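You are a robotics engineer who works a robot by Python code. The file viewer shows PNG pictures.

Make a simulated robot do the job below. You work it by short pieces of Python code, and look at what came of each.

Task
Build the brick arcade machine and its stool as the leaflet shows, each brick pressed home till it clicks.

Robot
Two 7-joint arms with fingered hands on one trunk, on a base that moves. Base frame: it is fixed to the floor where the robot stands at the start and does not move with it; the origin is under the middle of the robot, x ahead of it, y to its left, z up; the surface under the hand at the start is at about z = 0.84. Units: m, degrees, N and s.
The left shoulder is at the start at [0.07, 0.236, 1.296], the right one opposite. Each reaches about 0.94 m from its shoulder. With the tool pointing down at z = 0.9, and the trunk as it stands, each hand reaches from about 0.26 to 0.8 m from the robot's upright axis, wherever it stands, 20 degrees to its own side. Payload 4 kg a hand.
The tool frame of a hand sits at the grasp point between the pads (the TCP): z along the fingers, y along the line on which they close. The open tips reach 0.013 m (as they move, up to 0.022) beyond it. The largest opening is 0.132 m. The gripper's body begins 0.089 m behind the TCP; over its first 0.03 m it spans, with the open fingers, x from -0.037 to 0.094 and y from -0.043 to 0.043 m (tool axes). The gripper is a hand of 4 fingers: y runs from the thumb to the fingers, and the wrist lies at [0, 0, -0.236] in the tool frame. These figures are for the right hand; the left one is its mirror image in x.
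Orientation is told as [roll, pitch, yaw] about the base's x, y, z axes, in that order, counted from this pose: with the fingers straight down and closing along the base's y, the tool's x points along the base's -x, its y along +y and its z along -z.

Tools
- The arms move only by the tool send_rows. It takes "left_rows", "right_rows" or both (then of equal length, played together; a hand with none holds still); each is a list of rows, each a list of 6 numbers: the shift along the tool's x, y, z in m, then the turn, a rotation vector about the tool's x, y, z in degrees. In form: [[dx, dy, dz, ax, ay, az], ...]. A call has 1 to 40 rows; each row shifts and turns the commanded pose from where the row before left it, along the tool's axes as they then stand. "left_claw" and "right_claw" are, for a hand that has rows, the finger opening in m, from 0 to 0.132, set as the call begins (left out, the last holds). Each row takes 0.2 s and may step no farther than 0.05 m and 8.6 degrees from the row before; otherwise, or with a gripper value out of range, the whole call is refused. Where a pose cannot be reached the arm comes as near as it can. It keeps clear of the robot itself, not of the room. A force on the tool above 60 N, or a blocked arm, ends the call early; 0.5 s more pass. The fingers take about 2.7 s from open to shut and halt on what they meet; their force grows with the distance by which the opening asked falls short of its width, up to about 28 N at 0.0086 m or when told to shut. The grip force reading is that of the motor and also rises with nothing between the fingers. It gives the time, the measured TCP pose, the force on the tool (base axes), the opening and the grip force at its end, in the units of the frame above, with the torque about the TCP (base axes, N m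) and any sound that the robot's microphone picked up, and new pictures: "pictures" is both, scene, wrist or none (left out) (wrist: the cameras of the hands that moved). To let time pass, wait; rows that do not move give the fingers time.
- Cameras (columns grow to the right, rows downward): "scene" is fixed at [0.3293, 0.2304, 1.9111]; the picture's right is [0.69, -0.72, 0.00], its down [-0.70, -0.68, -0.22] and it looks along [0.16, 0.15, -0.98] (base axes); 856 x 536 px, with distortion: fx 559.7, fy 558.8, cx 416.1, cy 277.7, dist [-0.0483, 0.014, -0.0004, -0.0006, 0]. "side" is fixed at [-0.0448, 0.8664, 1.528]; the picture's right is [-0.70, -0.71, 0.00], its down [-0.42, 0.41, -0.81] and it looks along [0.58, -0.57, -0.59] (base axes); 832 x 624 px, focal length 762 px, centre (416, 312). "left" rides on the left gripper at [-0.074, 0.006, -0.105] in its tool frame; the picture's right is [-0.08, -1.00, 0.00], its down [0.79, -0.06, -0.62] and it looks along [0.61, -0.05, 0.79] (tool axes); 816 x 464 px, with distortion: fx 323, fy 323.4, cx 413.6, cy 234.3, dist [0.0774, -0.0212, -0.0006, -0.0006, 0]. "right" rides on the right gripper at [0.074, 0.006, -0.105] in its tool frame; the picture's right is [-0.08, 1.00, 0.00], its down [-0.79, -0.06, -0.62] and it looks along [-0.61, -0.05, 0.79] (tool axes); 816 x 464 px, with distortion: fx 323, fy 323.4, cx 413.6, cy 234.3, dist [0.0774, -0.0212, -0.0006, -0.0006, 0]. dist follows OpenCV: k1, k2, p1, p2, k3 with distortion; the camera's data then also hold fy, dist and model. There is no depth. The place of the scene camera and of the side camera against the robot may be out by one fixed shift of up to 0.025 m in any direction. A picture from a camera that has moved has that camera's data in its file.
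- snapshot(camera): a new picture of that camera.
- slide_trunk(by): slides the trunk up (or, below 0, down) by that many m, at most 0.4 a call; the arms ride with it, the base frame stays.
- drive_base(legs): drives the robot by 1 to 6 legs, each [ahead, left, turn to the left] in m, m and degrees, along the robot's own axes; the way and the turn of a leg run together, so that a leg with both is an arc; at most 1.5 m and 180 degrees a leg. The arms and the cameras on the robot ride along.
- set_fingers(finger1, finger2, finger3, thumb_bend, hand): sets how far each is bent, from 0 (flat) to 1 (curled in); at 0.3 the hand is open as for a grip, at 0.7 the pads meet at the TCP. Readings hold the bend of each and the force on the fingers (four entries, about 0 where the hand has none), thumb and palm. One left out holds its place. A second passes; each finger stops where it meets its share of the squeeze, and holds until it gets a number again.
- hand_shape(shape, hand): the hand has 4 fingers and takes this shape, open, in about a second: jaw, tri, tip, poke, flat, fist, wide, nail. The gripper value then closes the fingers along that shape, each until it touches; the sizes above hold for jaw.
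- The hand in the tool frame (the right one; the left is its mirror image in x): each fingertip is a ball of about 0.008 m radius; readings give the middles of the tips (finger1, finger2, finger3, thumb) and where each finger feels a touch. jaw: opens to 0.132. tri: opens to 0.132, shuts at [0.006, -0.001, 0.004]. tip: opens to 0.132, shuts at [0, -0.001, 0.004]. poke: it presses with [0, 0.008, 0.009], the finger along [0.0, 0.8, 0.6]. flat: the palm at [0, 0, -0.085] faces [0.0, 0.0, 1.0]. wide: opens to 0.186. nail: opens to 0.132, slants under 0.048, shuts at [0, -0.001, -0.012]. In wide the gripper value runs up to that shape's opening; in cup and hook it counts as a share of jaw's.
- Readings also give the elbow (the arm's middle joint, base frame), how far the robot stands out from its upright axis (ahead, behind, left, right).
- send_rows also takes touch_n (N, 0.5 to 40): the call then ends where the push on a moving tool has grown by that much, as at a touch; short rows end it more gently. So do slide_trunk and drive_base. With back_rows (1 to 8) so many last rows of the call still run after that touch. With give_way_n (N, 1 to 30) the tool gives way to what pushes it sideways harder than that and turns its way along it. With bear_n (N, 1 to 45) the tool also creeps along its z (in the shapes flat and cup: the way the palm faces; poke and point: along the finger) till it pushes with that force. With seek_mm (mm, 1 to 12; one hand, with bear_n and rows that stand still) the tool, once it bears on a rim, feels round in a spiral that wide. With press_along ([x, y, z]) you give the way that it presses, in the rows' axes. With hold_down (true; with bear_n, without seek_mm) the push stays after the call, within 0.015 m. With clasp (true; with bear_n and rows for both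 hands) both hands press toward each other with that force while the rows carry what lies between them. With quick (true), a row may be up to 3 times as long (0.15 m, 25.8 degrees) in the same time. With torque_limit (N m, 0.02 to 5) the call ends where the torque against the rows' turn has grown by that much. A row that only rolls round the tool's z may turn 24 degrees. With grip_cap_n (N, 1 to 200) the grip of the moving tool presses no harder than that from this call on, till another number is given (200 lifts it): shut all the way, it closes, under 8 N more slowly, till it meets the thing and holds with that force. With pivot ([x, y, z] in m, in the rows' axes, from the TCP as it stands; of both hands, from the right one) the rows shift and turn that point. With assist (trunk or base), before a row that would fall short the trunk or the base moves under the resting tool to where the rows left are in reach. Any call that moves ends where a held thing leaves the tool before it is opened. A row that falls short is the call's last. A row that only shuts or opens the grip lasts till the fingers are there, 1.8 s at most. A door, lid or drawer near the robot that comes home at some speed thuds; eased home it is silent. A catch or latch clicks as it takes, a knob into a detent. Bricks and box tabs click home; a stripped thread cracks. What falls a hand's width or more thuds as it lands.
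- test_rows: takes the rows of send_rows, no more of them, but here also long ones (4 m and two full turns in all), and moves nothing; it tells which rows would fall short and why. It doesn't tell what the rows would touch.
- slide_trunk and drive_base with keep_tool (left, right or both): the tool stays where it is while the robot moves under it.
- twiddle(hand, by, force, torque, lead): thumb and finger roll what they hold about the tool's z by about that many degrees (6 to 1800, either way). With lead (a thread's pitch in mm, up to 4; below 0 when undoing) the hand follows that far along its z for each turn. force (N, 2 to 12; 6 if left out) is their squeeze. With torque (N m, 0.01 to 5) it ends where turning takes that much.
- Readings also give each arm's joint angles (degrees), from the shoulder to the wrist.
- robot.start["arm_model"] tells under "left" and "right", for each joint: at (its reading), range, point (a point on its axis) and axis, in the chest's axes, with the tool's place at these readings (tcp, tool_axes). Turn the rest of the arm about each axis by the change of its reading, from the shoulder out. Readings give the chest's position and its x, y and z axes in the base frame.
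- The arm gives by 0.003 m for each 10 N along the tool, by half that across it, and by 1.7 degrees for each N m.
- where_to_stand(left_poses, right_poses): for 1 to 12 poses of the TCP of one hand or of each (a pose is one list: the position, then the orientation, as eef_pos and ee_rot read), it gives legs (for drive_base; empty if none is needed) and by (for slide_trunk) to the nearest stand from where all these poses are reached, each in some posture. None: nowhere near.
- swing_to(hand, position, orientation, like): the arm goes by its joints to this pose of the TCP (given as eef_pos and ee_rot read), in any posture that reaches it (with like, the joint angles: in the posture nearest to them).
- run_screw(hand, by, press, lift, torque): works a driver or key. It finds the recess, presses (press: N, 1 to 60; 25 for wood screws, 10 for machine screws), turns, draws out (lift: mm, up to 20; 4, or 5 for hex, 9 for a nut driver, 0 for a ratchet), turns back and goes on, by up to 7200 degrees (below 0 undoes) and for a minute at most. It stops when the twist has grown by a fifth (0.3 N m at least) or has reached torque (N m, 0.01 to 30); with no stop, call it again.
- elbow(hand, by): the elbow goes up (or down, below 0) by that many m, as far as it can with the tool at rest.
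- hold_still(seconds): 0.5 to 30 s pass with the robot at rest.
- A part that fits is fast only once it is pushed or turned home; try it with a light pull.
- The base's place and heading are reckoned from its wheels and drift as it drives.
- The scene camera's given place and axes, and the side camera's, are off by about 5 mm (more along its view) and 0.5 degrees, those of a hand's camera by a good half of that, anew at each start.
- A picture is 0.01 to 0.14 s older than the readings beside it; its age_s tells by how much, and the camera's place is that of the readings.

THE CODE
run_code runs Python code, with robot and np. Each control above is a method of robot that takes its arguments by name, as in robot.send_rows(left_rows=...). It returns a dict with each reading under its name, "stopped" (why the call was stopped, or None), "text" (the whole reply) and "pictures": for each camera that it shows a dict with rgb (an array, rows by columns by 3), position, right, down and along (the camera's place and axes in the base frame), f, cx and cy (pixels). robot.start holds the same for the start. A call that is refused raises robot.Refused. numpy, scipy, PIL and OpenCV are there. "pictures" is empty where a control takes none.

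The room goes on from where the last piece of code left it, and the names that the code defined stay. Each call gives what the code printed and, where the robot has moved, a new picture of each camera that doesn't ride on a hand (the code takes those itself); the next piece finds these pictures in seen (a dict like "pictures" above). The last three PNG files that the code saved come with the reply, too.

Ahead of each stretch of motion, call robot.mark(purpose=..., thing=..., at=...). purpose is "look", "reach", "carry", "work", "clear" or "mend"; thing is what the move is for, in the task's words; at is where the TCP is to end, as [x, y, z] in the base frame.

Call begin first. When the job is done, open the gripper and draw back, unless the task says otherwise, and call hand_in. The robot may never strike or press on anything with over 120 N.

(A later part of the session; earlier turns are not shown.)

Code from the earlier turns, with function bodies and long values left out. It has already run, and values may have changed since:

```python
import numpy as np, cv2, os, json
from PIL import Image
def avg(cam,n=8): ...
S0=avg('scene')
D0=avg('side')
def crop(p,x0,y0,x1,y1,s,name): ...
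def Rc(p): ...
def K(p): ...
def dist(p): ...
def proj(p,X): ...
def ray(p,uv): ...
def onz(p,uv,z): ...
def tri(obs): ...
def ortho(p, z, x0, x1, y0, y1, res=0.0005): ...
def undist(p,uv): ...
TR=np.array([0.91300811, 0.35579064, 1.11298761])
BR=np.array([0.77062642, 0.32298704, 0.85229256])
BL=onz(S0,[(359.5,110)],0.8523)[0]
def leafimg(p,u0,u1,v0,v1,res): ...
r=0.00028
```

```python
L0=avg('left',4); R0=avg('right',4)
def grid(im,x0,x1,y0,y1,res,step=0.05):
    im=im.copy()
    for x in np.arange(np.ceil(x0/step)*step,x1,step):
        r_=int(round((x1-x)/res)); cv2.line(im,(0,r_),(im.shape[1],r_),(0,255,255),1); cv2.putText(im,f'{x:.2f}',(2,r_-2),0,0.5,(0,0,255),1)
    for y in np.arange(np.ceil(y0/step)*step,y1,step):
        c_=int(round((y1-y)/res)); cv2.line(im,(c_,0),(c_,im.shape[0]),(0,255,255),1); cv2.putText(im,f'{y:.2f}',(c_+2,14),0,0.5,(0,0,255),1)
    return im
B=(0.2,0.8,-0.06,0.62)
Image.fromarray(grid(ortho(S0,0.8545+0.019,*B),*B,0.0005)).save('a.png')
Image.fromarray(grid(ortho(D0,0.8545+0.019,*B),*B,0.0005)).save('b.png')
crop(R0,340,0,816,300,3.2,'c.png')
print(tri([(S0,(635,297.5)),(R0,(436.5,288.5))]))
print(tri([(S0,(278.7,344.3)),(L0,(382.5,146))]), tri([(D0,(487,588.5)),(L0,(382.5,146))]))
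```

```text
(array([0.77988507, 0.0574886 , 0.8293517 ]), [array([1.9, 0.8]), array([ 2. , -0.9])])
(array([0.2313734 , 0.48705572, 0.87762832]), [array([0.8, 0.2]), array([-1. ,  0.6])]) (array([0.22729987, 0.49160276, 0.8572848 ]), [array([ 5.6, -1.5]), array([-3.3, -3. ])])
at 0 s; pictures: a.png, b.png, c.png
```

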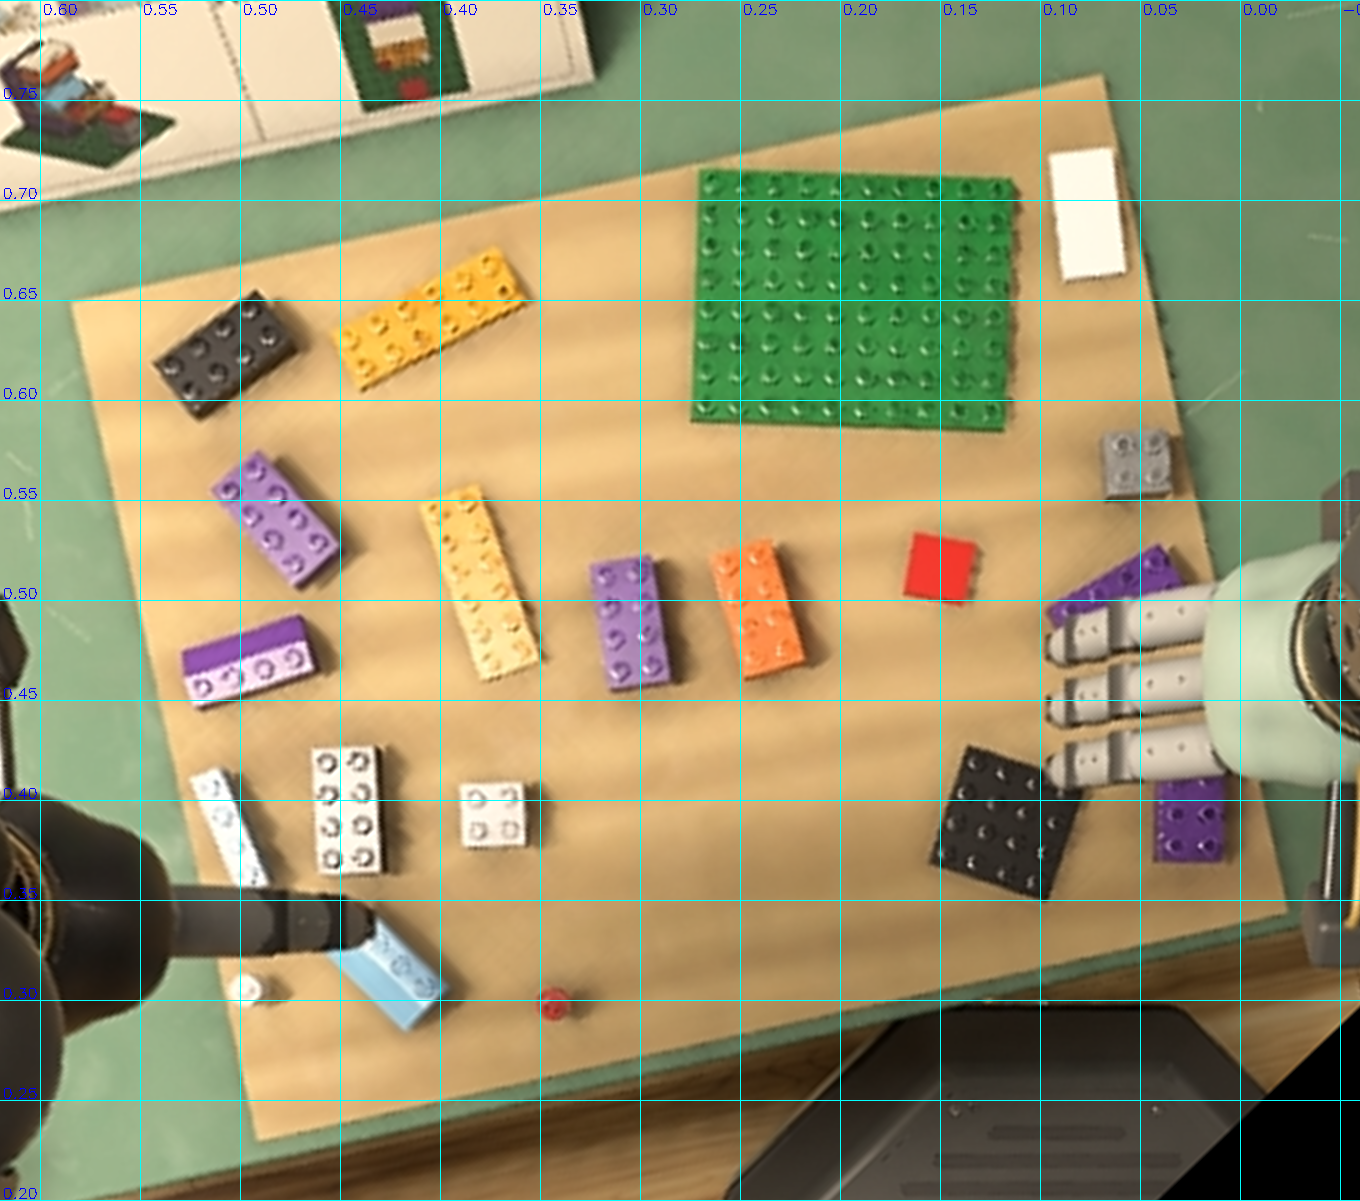

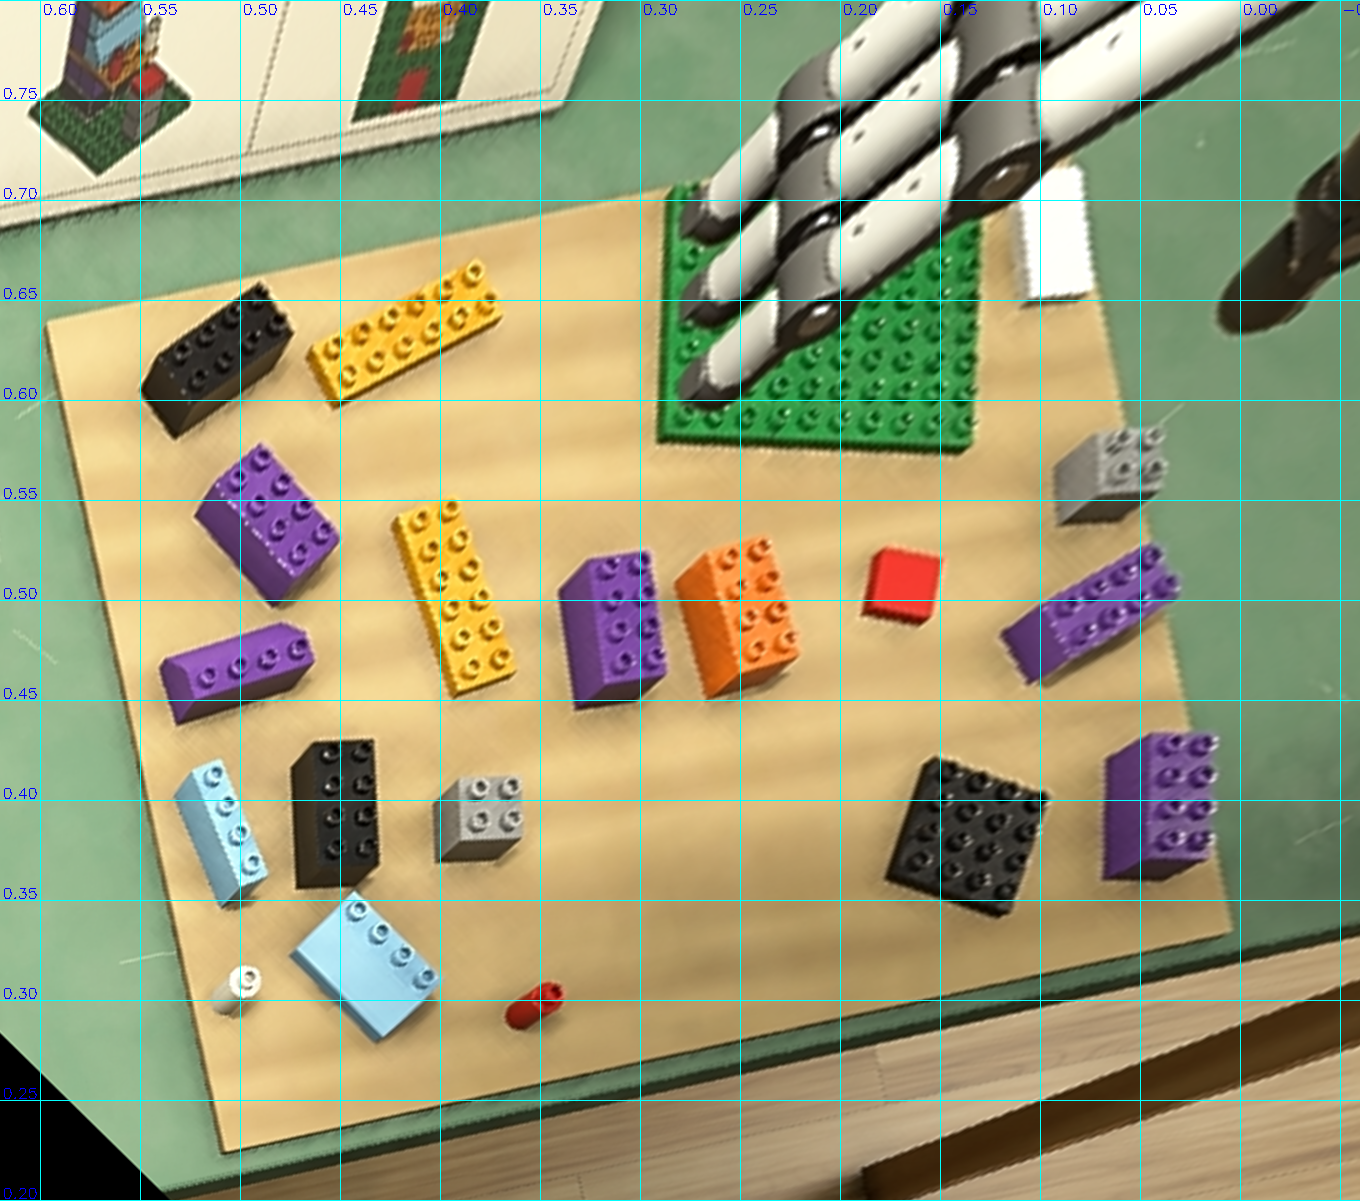

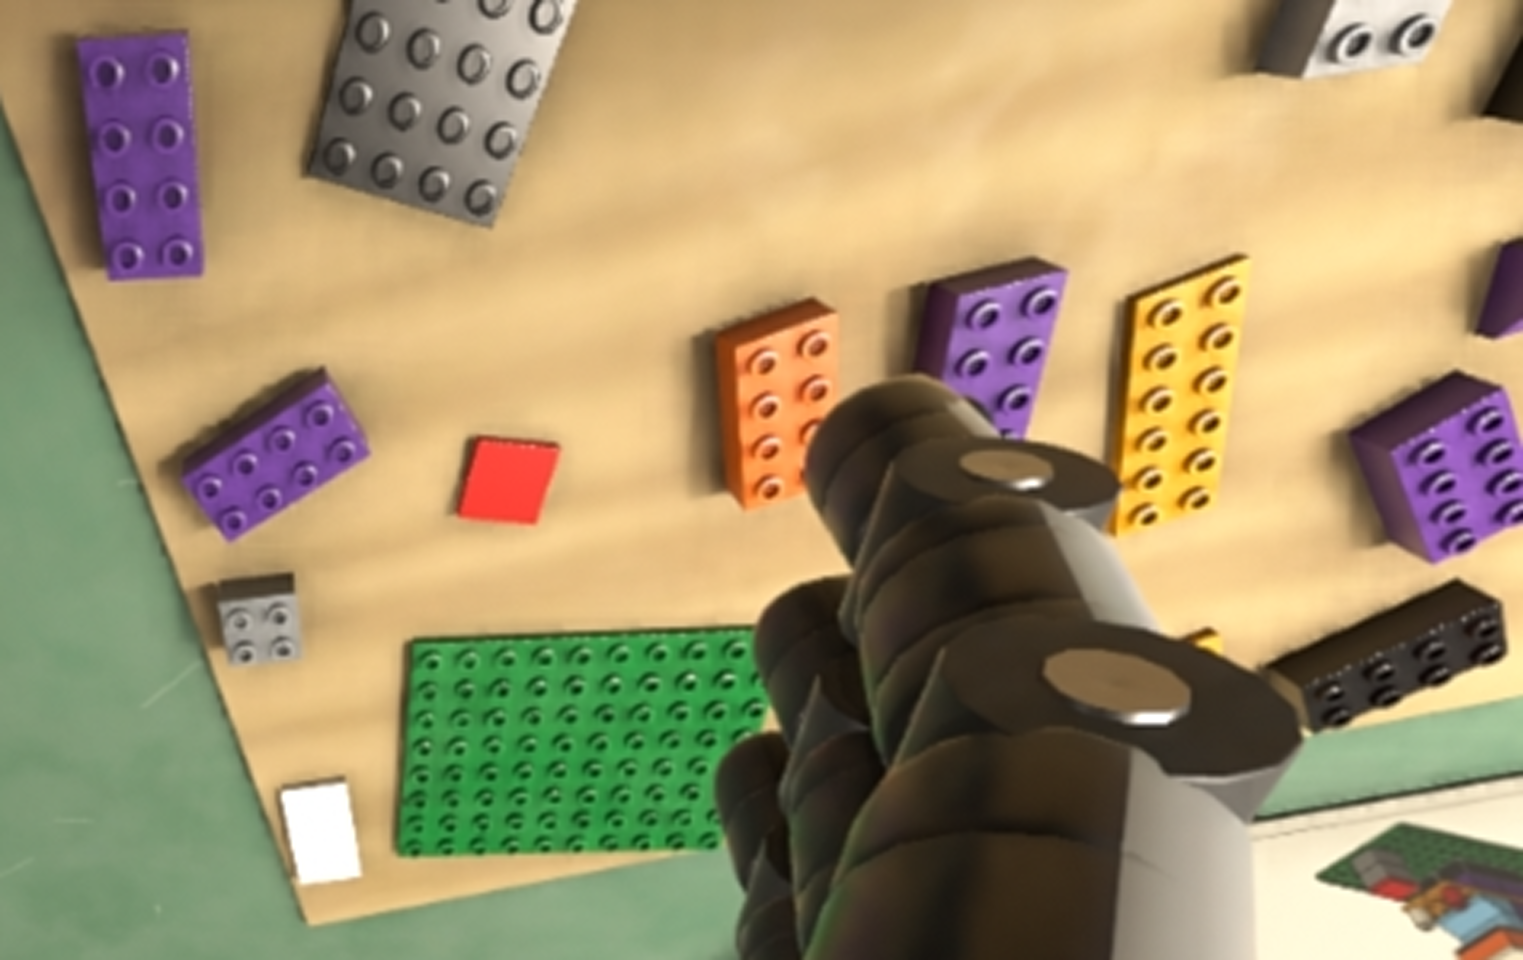

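```python
lib = r'''
import numpy as np, cv2
from PIL import Image
from scipy.spatial.transform import Rotation as Rot
from scipy.optimize import least_squares
from scipy.ndimage import map_coordinates, gaussian_filter
DIM=dict(P=0.016,H=0.0192,h=0.0064,hb=0.0064,gap=0.0002,sh=0.0036,sr=0.0048,lip=0.0034,rr=0.0078)
def geom(pc,D=None):
    D=D or DIM
    k=pc['kind']; P=D['P']; a=pc['nx']*P/2-D['gap']/2; b=pc['ny']*P/2-D['gap']/2
    h={'brick':D['H'],'slope':D['H'],'round':D['H'],'plate':D['h'],'tile':D['h'],'base':D['hb']}[k]
    st=[((i-(pc['nx']-1)/2)*P,(j-(pc['ny']-1)/2)*P) for i in range(pc['nx']) for j in range(pc['ny'])]
    if k=='tile': st=[]
    if k=='slope':
        prof=[(-b,0),(b,0),(b,h),(0,h),(-b,D['lip'])]; st=[s for s in st if s[1]>0]
    else: prof=[(-b,0),(b,0),(b,h),(-b,h)]
    if k=='round':
        n=24; an=np.arange(n)*2*np.pi/n
        V=np.array([(D['rr']*np.cos(t),D['rr']*np.sin(t),z) for z in (0,h) for t in an])
        F=[list(range(n))[::-1],list(range(n,2*n))]+[[i,(i+1)%n,n+(i+1)%n,n+i] for i in range(n)]
    else:
        n=len(prof)
        V=np.array([(x,y,z) for x in (-a,a) for y,z in prof])
        F=[list(range(n))[::-1],list(range(n,2*n))]+[[i,(i+1)%n,n+(i+1)%n,n+i] for i in range(n)]
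    return V,F,np.array(st).reshape(-1,2),h
def planes(V,F):
    N=[];d=[];c=V.mean(0)
    for f in F:
        n=np.cross(V[f[1]]-V[f[0]],V[f[2]]-V[f[1]]); n/=np.linalg.norm(n)
        if n@(V[f[0]]-c)<0:n=-n
        N.append(n);d.append(n@V[f[0]])
    return np.array(N),np.array(d)
def poseR(q):
    R=Rot.from_euler('z',q[3],degrees=True).as_matrix()
    if len(q)>4: R=Rot.from_rotvec(np.radians([q[4],q[5],0])).as_matrix()@R
    return R
def hits(pc,q,C,X,studs=True,eps=2e-4):
    # does the segment from X to the camera C pass through the piece
    V,F,st,h=geom(pc); N,d=planes(V,F); R=poseR(q)
    Xl=(X-np.array(q[:3]))@R; Cl=(C-np.array(q[:3]))@R; D=Cl-Xl
    den=D@N.T; num=(d-eps)-Xl@N.T
    with np.errstate(divide='ignore',invalid='ignore'):
        t=num/den
    t0=np.max(np.where(den<0,t,0),1).clip(0); t1=np.min(np.where(den>0,t,1),1)
    out=t0<t1
    if studs and len(st):
        for zz in (h+0.0003,h+DIM['sh']/2,h+DIM['sh']):
            tt=(zz-Xl[:,2])/D[:,2]; Q=Xl+D*tt[:,None]
            dd=np.linalg.norm(Q[:,None,:2]-st[None],axis=2).min(1)
            out|=(tt>1e-4)&(dd<DIM['sr']+0.0006)
    return out
def edge_samples(pc,q,C,step=0.003,bottom=True):
    # rows: vertex i, vertex j, fraction
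    V,F,st,h=geom(pc); N,d=planes(V,F); R=poseR(q); Cl=(C-np.array(q[:3]))@R
    E={}
    for k,f in enumerate(F):
        for i in range(len(f)):
            E.setdefault(tuple(sorted((f[i],f[(i+1)%len(f)]))),[]).append(k)
    out=[]
    for (i,j),fs in E.items():
        v=Cl-(V[i]+V[j])/2; v/=np.linalg.norm(v); cs=N[fs]@v
        if cs.max()<=0: continue
        if N[fs[0]]@N[fs[1]]>0.9 and cs.min()>0: continue
        if not bottom and V[i,2]<1e-5 and V[j,2]<1e-5: continue
        L=np.linalg.norm(V[i]-V[j]); n=max(1,int((L-0.002)/step))
        kind=(0 if cs.min()<=0 else 1) if not (V[i,2]<1e-5 and V[j,2]<1e-5) else 2
        for t in ((np.arange(n)+.5)/n*(L-0.002)+0.001)/L if L>0.003 else [0.5]:
            out.append((i,j,t,kind))
    return np.array(out)
def samp_xyz(pc,q,S,D=None):
    V=geom(pc,D)[0]; i=S[:,0].astype(int); j=S[:,1].astype(int); t=S[:,2:3]
    R=poseR(q); return (V[i]*(1-t)+V[j]*t)@R.T+np.array(q[:3]),(V[j]-V[i])@R.T
def corr(p,c):
    R=np.array([p['right'],p['down'],p['along']],float)
    u,_,vt=np.linalg.svd(R); R=u@vt
    o=dict(p); o['position']=np.array(p['position'])+R.T@np.array(c[:3])
    R=Rot.from_rotvec(np.radians(c[3:6])).as_matrix()@R
    o['right'],o['down'],o['along']=R
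    return o
def prep(p,sig=0.6):
    if 'sm' not in p:
        im=p['rgb'].astype(np.float32)
        p['sm']=[gaussian_filter(im[...,k],sig) for k in range(3)]
    return p['sm']
def search(p,uv,nrm,w,mingrad=4):
    sm=prep(p); ts=np.arange(-w-1,w+1.01,0.25); tang=np.c_[-nrm[:,1],nrm[:,0]]
    G=0
    for k in range(3):
        v=0
        for o in (-1,0,1):
            Q=uv[:,None,:]+ts[None,:,None]*nrm[:,None,:]+o*tang[:,None,:]
            v=v+map_coordinates(sm[k],[Q[...,1],Q[...,0]],order=3,prefilter=False,mode='nearest')/3
        G=G+((v[:,4:]-v[:,:-4]))**2
    G=np.sqrt(G); tt=ts[2:-2]
    pk=(G[:,1:-1]>=G[:,:-2])&(G[:,1:-1]>G[:,2:])
    sc=np.where(pk,G[:,1:-1]*np.exp(-0.5*(tt[1:-1]/(0.8*w))**2),0)
    b=sc.argmax(1)+1; r=np.arange(len(uv))
    a0,a1,a2=G[r,b-1],G[r,b],G[r,b+1]
    off=tt[b]+0.25*0.5*(a0-a2)/np.minimum(a0-2*a1+a2,-1e-6)
    return off,(sc.max(1)>0)&(a1>mingrad),a1
def match(p,pc,q,others=(),w=3,step=None,mask=None,bottom=True):
    C=p['position']; dd=np.linalg.norm(C-np.array(q[:3]))
    step=step or max(0.0012,3*dd/p['f'])
    if (np.array(q[:3])-C)@p['along']<0.25*dd: return None
    S=edge_samples(pc,q,C,step,bottom)
    if len(S)==0: return None
    X,T=samp_xyz(pc,q,S); ok=~hits(pc,q,C,X)
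    for opc,oq in others:
        ok&=~hits(opc,oq,C,X,eps=-3e-4)
    uv=proj(p,X); t2=proj(p,X+T/np.linalg.norm(T,axis=1,keepdims=True)*1e-4)-uv
    t2/=np.linalg.norm(t2,axis=1,keepdims=True); nrm=np.c_[-t2[:,1],t2[:,0]]
    Hh,W=p['rgb'].shape[:2]
    c=(X-C)@Rc(p).T
    ok&=(uv[:,0]>4)&(uv[:,0]<W-5)&(uv[:,1]>4)&(uv[:,1]<Hh-5)&(c[:,2]>0)&(np.hypot(c[:,0],c[:,1])<1.6*c[:,2])
    mask=p.get('mask') if mask is None else mask
    if mask is not None:
        ii=np.clip(np.round(uv).astype(int),0,[W-1,Hh-1]); ok&=mask[ii[:,1],ii[:,0]]==0
    if ok.sum()<3: return None
    S,uv,nrm=S[ok],uv[ok],nrm[ok]
    off,g,a=search(p,uv,nrm,w)
    if g.sum()<3: return None
    wt=np.minimum(1,a/20)*np.where(S[:,3]==2,0.6,1)
    return dict(S=S[g],uv=(uv+off[:,None]*nrm)[g],n=nrm[g],w=wt[g])
def resid(p,pc,q,m,D=None):
    X,_=samp_xyz(pc,q,m['S'],D)
    return np.sum((proj(p,X)-m['uv'])*m['n'],1)*m['w']
def overlay(p,items,box=None,s=3,name='a.png',ms=(),studs=True,ret=False,gain=1):
    Hh,W=p['rgb'].shape[:2]; x0,y0,x1,y1=box or (0,0,W,Hh)
    src=p['rgb'][y0:y1,x0:x1]
    if gain!=1: src=(255*(src/255.)**(1/gain)).astype(np.uint8)
    im=cv2.resize(src,None,fx=s,fy=s,interpolation=cv2.INTER_CUBIC)
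    f=lambda uv:np.round((uv-[x0,y0]+.5)*s-.5).astype(int)
    C=p['position']
    for k,(pc,q) in enumerate(items):
        if (np.array(q[:3])-C)@p['along']<0.55*np.linalg.norm(np.array(q[:3])-C): continue
        dd=np.linalg.norm(C-np.array(q[:3]))
        S=edge_samples(pc,q,C,max(0.0004,5*dd/p['f']/s)); X,_=samp_xyz(pc,q,S)
        V,F,st,h=geom(pc)
        if studs and len(st):
            an=np.linspace(0,2*np.pi,12,endpoint=False)
            Q=np.array([(a+DIM['sr']*np.cos(t),b+DIM['sr']*np.sin(t),h+DIM['sh']) for a,b in st for t in an])@poseR(q).T+np.array(q[:3])
            X=np.r_[X,Q]
        ok=np.ones(len(X),bool)
        for k2,(opc,oq) in enumerate(items):
            if np.linalg.norm(np.array(oq[:3])-q[:3])<0.25: ok&=~hits(opc,oq,C,X,studs=False)
        for u in f(proj(p,X[ok])):
            if 0<=u[0]<im.shape[1]-1 and 0<=u[1]<im.shape[0]-1: im[u[1]:u[1]+2,u[0]:u[0]+2]=(0,255,255)
    for m in ms:
        if m:
            for u in f(m['uv']):
                if 0<=u[0]<im.shape[1]-1 and 0<=u[1]<im.shape[0]-1: im[u[1]:u[1]+2,u[0]:u[0]+2]=(255,0,255)
    if ret: return im
    Image.fromarray(im).save(name)
'''
exec(lib)
def mk(kind,nx,ny): return dict(kind=kind,nx=nx,ny=ny)
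def o2w(px,py,h):
    X=np.array([0.8-py*0.0005,0.62-px*0.0005,0.8735])
    return onz(S0,[proj(S0,X)],0.8545+h)[0]
def init(c,d,h):
    # c: centre in the scene map, d: long direction in the map (right, down)
    X=o2w(*c,h); return [X[0],X[1],0.8545,np.degrees(np.arctan2(-d[0],-d[1]))]
PC={'base':mk('base',10,8),'blackA':mk('brick',4,2),'blackB':mk('brick',4,2),'purA':mk('brick',4,2),'purB':mk('brick',4,2),'purC':mk('brick',4,2),'purD':mk('brick',4,2),
'yelA':mk('plate',6,2),'yelB':mk('plate',6,2),'bslope':mk('slope',4,2),'pslope':mk('slope',4,2),'blue':mk('brick',4,1),'bplate':mk('plate',4,4),'orange':mk('brick',4,2),
'greyA':mk('brick',2,2),'greyB':mk('brick',2,2),'wtile':mk('tile',4,2),'rtile':mk('tile',2,2),'red':mk('round',1,1),'white':mk('round',1,1)}
H,h=0.0192,0.0064
Q={'base':init((854,299),(314,10),h),'blackA':init((226,353),(103,-72),H),'blackB':init((347,810),(0,-1),H),
'purA':init((275,520),(82,97),H),'purB':init((631,622),(18,126),H),'purC':init((1119,601),(112,-60),H),'purD':init((1190,798),(0,1),H),
'yelA':init((429,319),(168,-83),h),'yelB':init((480,582),(62,180),h),'bslope':init((384,968),(84,95),H),'pslope':init((249,662),(-118,36),H),
'blue':init((233,833),(52,116),H),'bplate':init((1007,822),(116,38),h),'orange':init((757,608),(35,123),H),'greyA':init((493,815),(1,0),H),'greyB':init((1136,463),(1,-0.04),H),
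'wtile':init((1088,214),(12,126),h),'rtile':init((940,568),(62,11),h),'red':init((553,1003),(1,0),H),'white':init((245,990),(1,0),H)}
for k,v in Q.items(): print(k,np.round(v,4))
items=[(PC[k],Q[k]) for k in Q]
overlay(S0,items,(270,150,650,510),3.5,'a.png')
overlay(D0,items,(200,230,660,570),3,'b.png')
overlay(R0,items,(340,0,816,300),3,'c.png')
```

```text
base [  0.6545   0.1925   0.8545 -91.8241]
blackA [  0.6235   0.507    0.8545 -55.0453]
blackB [0.395  0.4465 0.8545 0.    ]
purA [   0.54      0.4825    0.8545 -139.7901]
purB [   0.489     0.3045    0.8545 -171.8699]
purC [ 4.99500e-01  6.05000e-02  8.54500e-01 -6.18214e+01]
purD [4.010e-01 2.500e-02 8.545e-01 1.800e+02]
yelA [  0.6443   0.4076   0.8545 -63.7084]
yelB [   0.5112    0.3818    0.8545 -160.994 ]
bslope [   0.316     0.428     0.8545 -138.5165]
pslope [  0.469    0.4955   0.8545 106.9661]
blue [   0.3835    0.5035    0.8545 -155.8545]
bplate [   0.3898    0.1151    0.8545 -108.1381]
orange [   0.496     0.2415    0.8545 -164.1161]
greyA [  0.3925   0.3735   0.8545 -90.    ]
greyB [ 5.68500e-01  5.20000e-02  8.54500e-01 -8.77094e+01]
wtile [ 6.975000e-01  7.410000e-02  8.545000e-01 -1.745597e+02]
rtile [   0.5183    0.149     0.8545 -100.0607]
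red [  0.2985   0.3435   0.8545 -90.    ]
white [  0.305    0.4975   0.8545 -90.    ]
at 0 s; pictures: a.png, b.png, c.png
```

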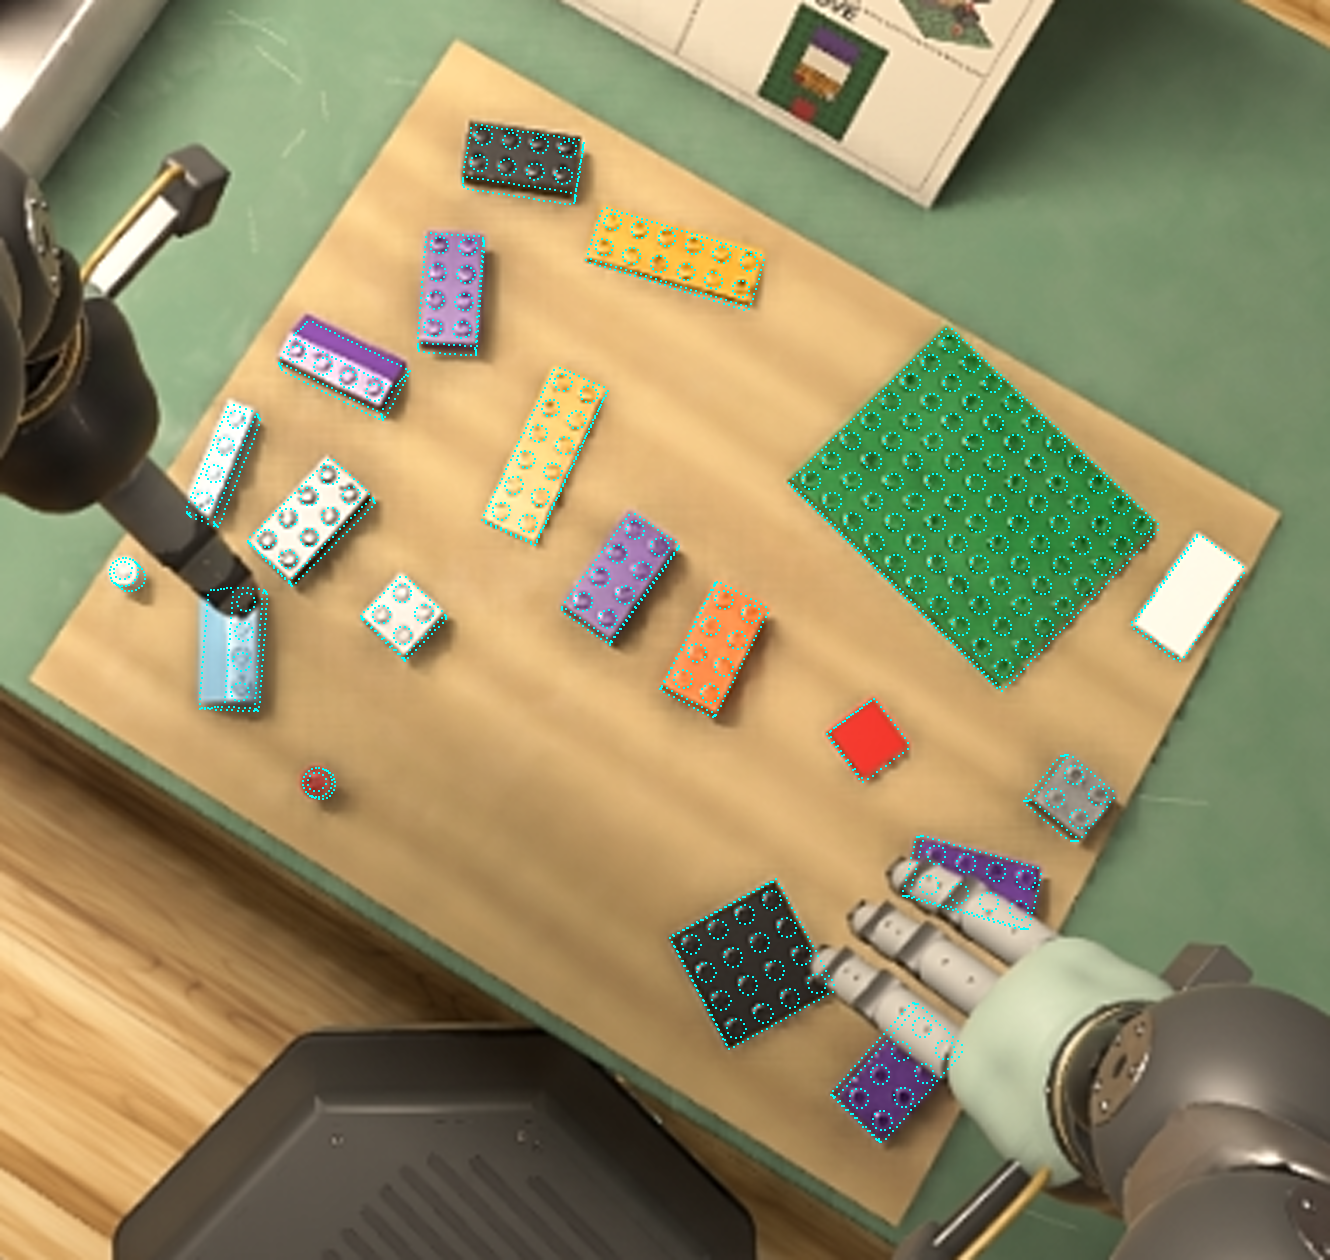

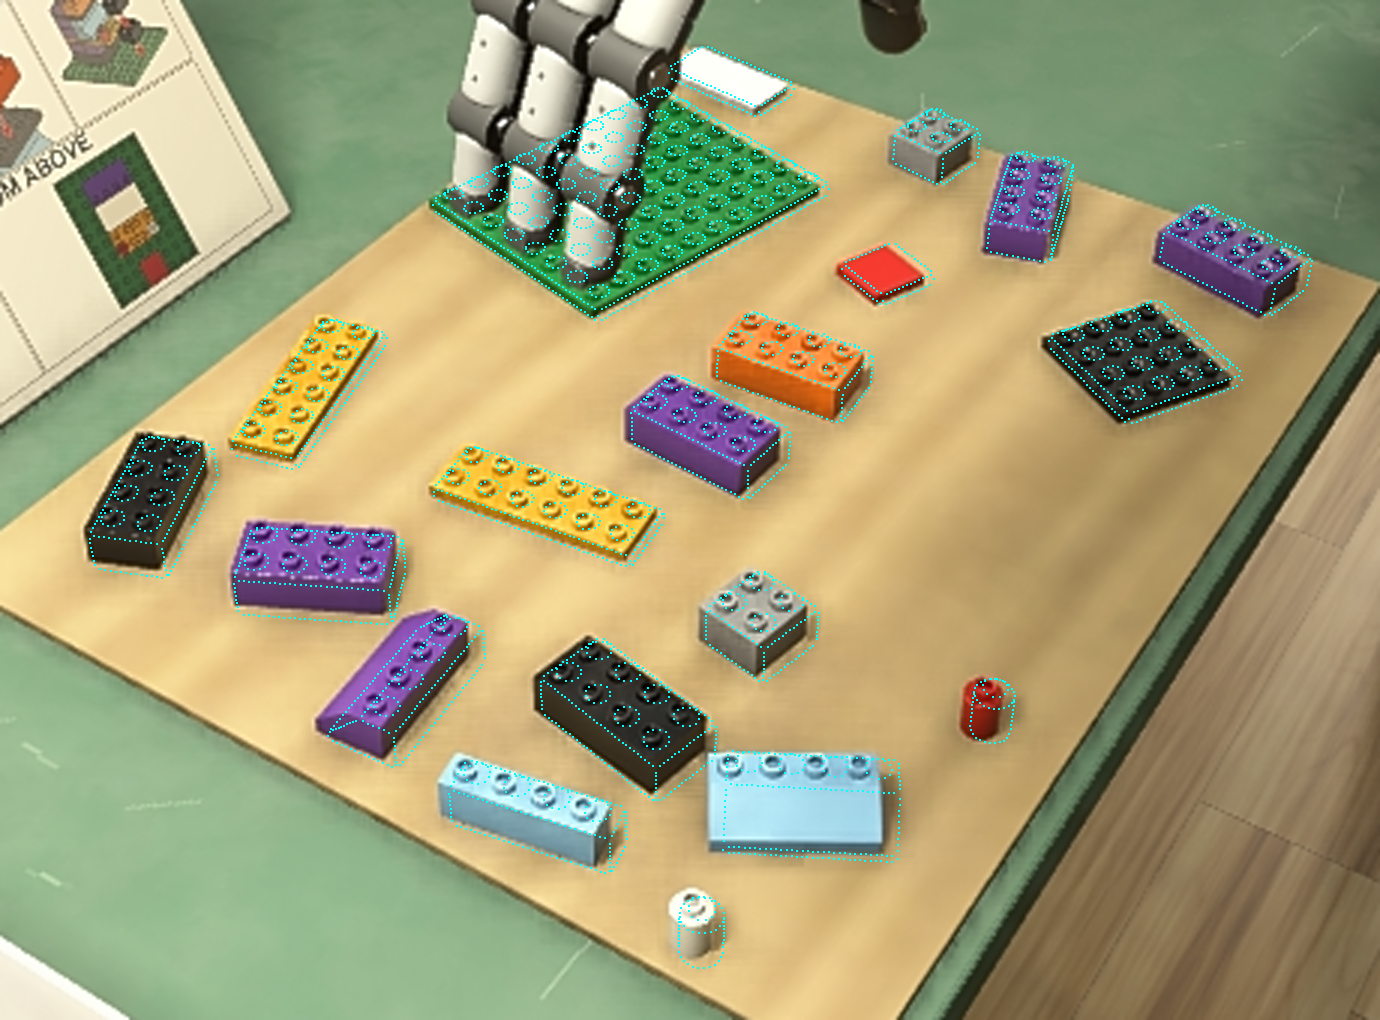

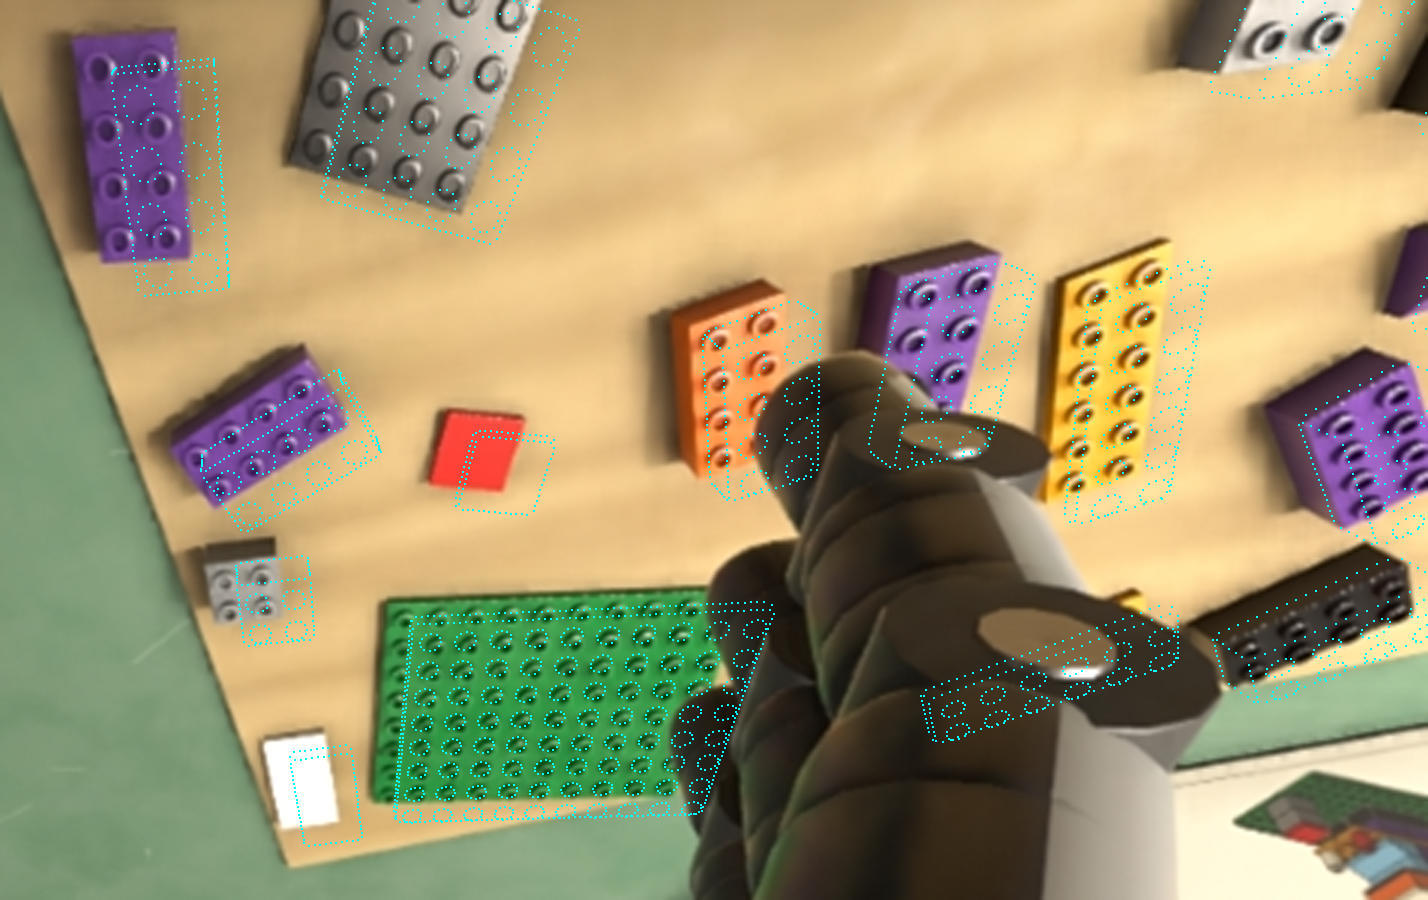

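```python
def polymask(p,polys):
    m=np.zeros(p['rgb'].shape[:2],np.uint8)
    for q in polys: cv2.fillPoly(m,[np.array(q,np.int32)],1)
    return m
S0['mask']=polymask(S0,[[(300,280),(322,285),(347,315),(345,328),(328,329),(295,295)],[(497,420),(510,405),(522,390),(545,394),(580,415),(600,470),(545,465),(520,448)]])
D0['mask']=polymask(D0,[[(345,170),(440,170),(430,255),(416,285),(411,322),(396,329),(366,317),(347,302)]])
R0['mask']=polymask(R0,[[(588,145),(600,120),(625,112),(652,130),(692,146),(700,190),(752,215),(738,260),(738,464),(540,464),(558,240),(572,192),(595,175)]])
L0['mask']=polymask(L0,[[(80,464),(80,200),(140,140),(210,118),(240,150),(290,464)],[(510,464),(560,210),(610,200),(670,330),(670,464)]])
PIC={'scene':S0,'side':D0,'left':L0,'right':R0}
pts=[{'scene':(400.5,161.5),'side':(182.5,422.5)},{'scene':(278.7,344.3),'side':(487,588.5),'left':(382.5,146)},{'scene':(525.5,499.5),'side':(658,322)},{'scene':(635,297.5),'right':(436.5,288.5)},
 {'scene':(517.6,360.5),'side':(493.2,320),'right':(499,149.5)},{'scene':(609.5,319.7),'right':(440,260.3)},
 {'scene':(555.5,346),'side':(472.5,292),'right':(469,200.5)},
 {'scene':(427.7,254.3),'side':(343.5,391),'right':(689,167)} ,
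 {'scene':(478.3,448.5),'side':(572,369.5),'left':(735.5,72.5)},{'scene':(461.5,417.5),'side':(547.5,342.5),'right':(494,70),'left':(692,47)}]
pts.pop(7); pts.pop(7)
cams=['scene','side','left','right']
def cam_prior(C,sh):
    r=[]
    for c in cams:
        t=np.array(C[c][:3])
        if c in('scene','side'):
            t=t-Rc(PIC[c])@sh; r+=list(t/np.array([0.004,0.004,0.007]))+list(np.array(C[c][3:])/0.35)
        else: r+=list(t/0.002)+list(np.array(C[c][3:])/0.2)
    return np.r_[r,sh/0.015]
X0=[tri([(PIC[c],u) for c,u in p.items()])[0] for p in pts]
def f(x):
    C={c:x[6*i:6*i+6] for i,c in enumerate(cams)}; sh=x[24:27]; X=x[27:].reshape(-1,3); r=[]
    for p,Xi in zip(pts,X):
        for c,u in p.items(): r+=list((proj(corr(PIC[c],C[c]),Xi)-u)/0.6)
    r+=[(X[0,2]-X[i,2])/0.001 for i in (1,2,3)]+[(X[i,2]-X[0,2]-0.0064)/0.001 for i in (4,5,6)]
    return np.r_[r,cam_prior(C,sh)]
s=least_squares(f,np.r_[np.zeros(27),np.ravel(X0)],x_scale='jac',loss='soft_l1')
x=s.x; CAL={c:x[6*i:6*i+6].copy() for i,c in enumerate(cams)}; SH=x[24:27].copy()
np.set_printoptions(precision=4,suppress=True,linewidth=160)
print(CAL,SH,x[27:].reshape(-1,3),np.round(s.fun,1))
ZT=x[27:].reshape(-1,3)[:4,2].mean()
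S0c=corr(S0,CAL['scene'])
for k in Q:
    hh=geom(PC[k])[3]; X=onz(S0c,[proj(S0,np.array([Q[k][0],Q[k][1],Q[k][2]+hh]))],ZT+hh)[0]; Q[k]=[X[0],X[1],ZT,Q[k][3]]
items=[(PC[k],Q[k]) for k in Q]
overlay(corr(L0,CAL['left']),items,(340,0,816,160),3,'a.png')
overlay(corr(D0,CAL['side']),items,(200,230,660,570),3,'b.png')
overlay(corr(R0,CAL['right']),items,(340,0,816,300),3,'c.png')
```

```text
{'scene': array([-0.0095,  0.0257,  0.0385,  0.1418, -0.065 , -0.2318]), 'side': array([ 0.016 ,  0.0369,  0.0122,  0.134 , -0.3988, -0.1997]), 'left': array([ 0.0006, -0.0017, -0.0228, -0.1993, -1.7191,  4.7448]), 'right': array([ 0.0003, -0.0129, -0.001 , -2.2255, -0.0504,  0.0299])} [-0.0184 -0.0044 -0.0385] [[ 0.6353  0.58    0.8123]
 [ 0.2093  0.4878  0.8117]
 [ 0.3236 -0.0339  0.8123]
 [ 0.747   0.0568  0.8125]
 [ 0.4928  0.1459  0.8197]
 [ 0.6764  0.0655  0.8186]
 [ 0.5659  0.1096  0.8185]
 [ 0.3973  0.132   0.8245]] [  0.1   0.1  -0.    0.1  -0.1   0.   -0.3  -0.3  -0.    0.6   0.   -0.2   0.2  -0.    0.4  -0.2   0.1  -0.5  -5.1   0.9  -0.4   1.2  -0.8   1.2   0.6   0.6
   0.8   0.   -1.5   0.3  -0.4  -0.6  -0.4   0.1  40.6 -22.2   6.5   0.1   0.4  -1.3   0.1  -0.8   0.6   0.   -0.2   1.   -0.1  -0.3   0.    0.3   0.7   0.4
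  -0.2  -0.7  -0.   -0.   -0.3   0.4  -1.1  -0.6   0.3  -0.8 -11.4  -1.   -8.6  23.7   0.1  -6.5  -0.5 -11.1  -0.3   0.1  -1.2  -0.3  -2.6]
at 0 s; pictures: a.png, b.png, c.png
```

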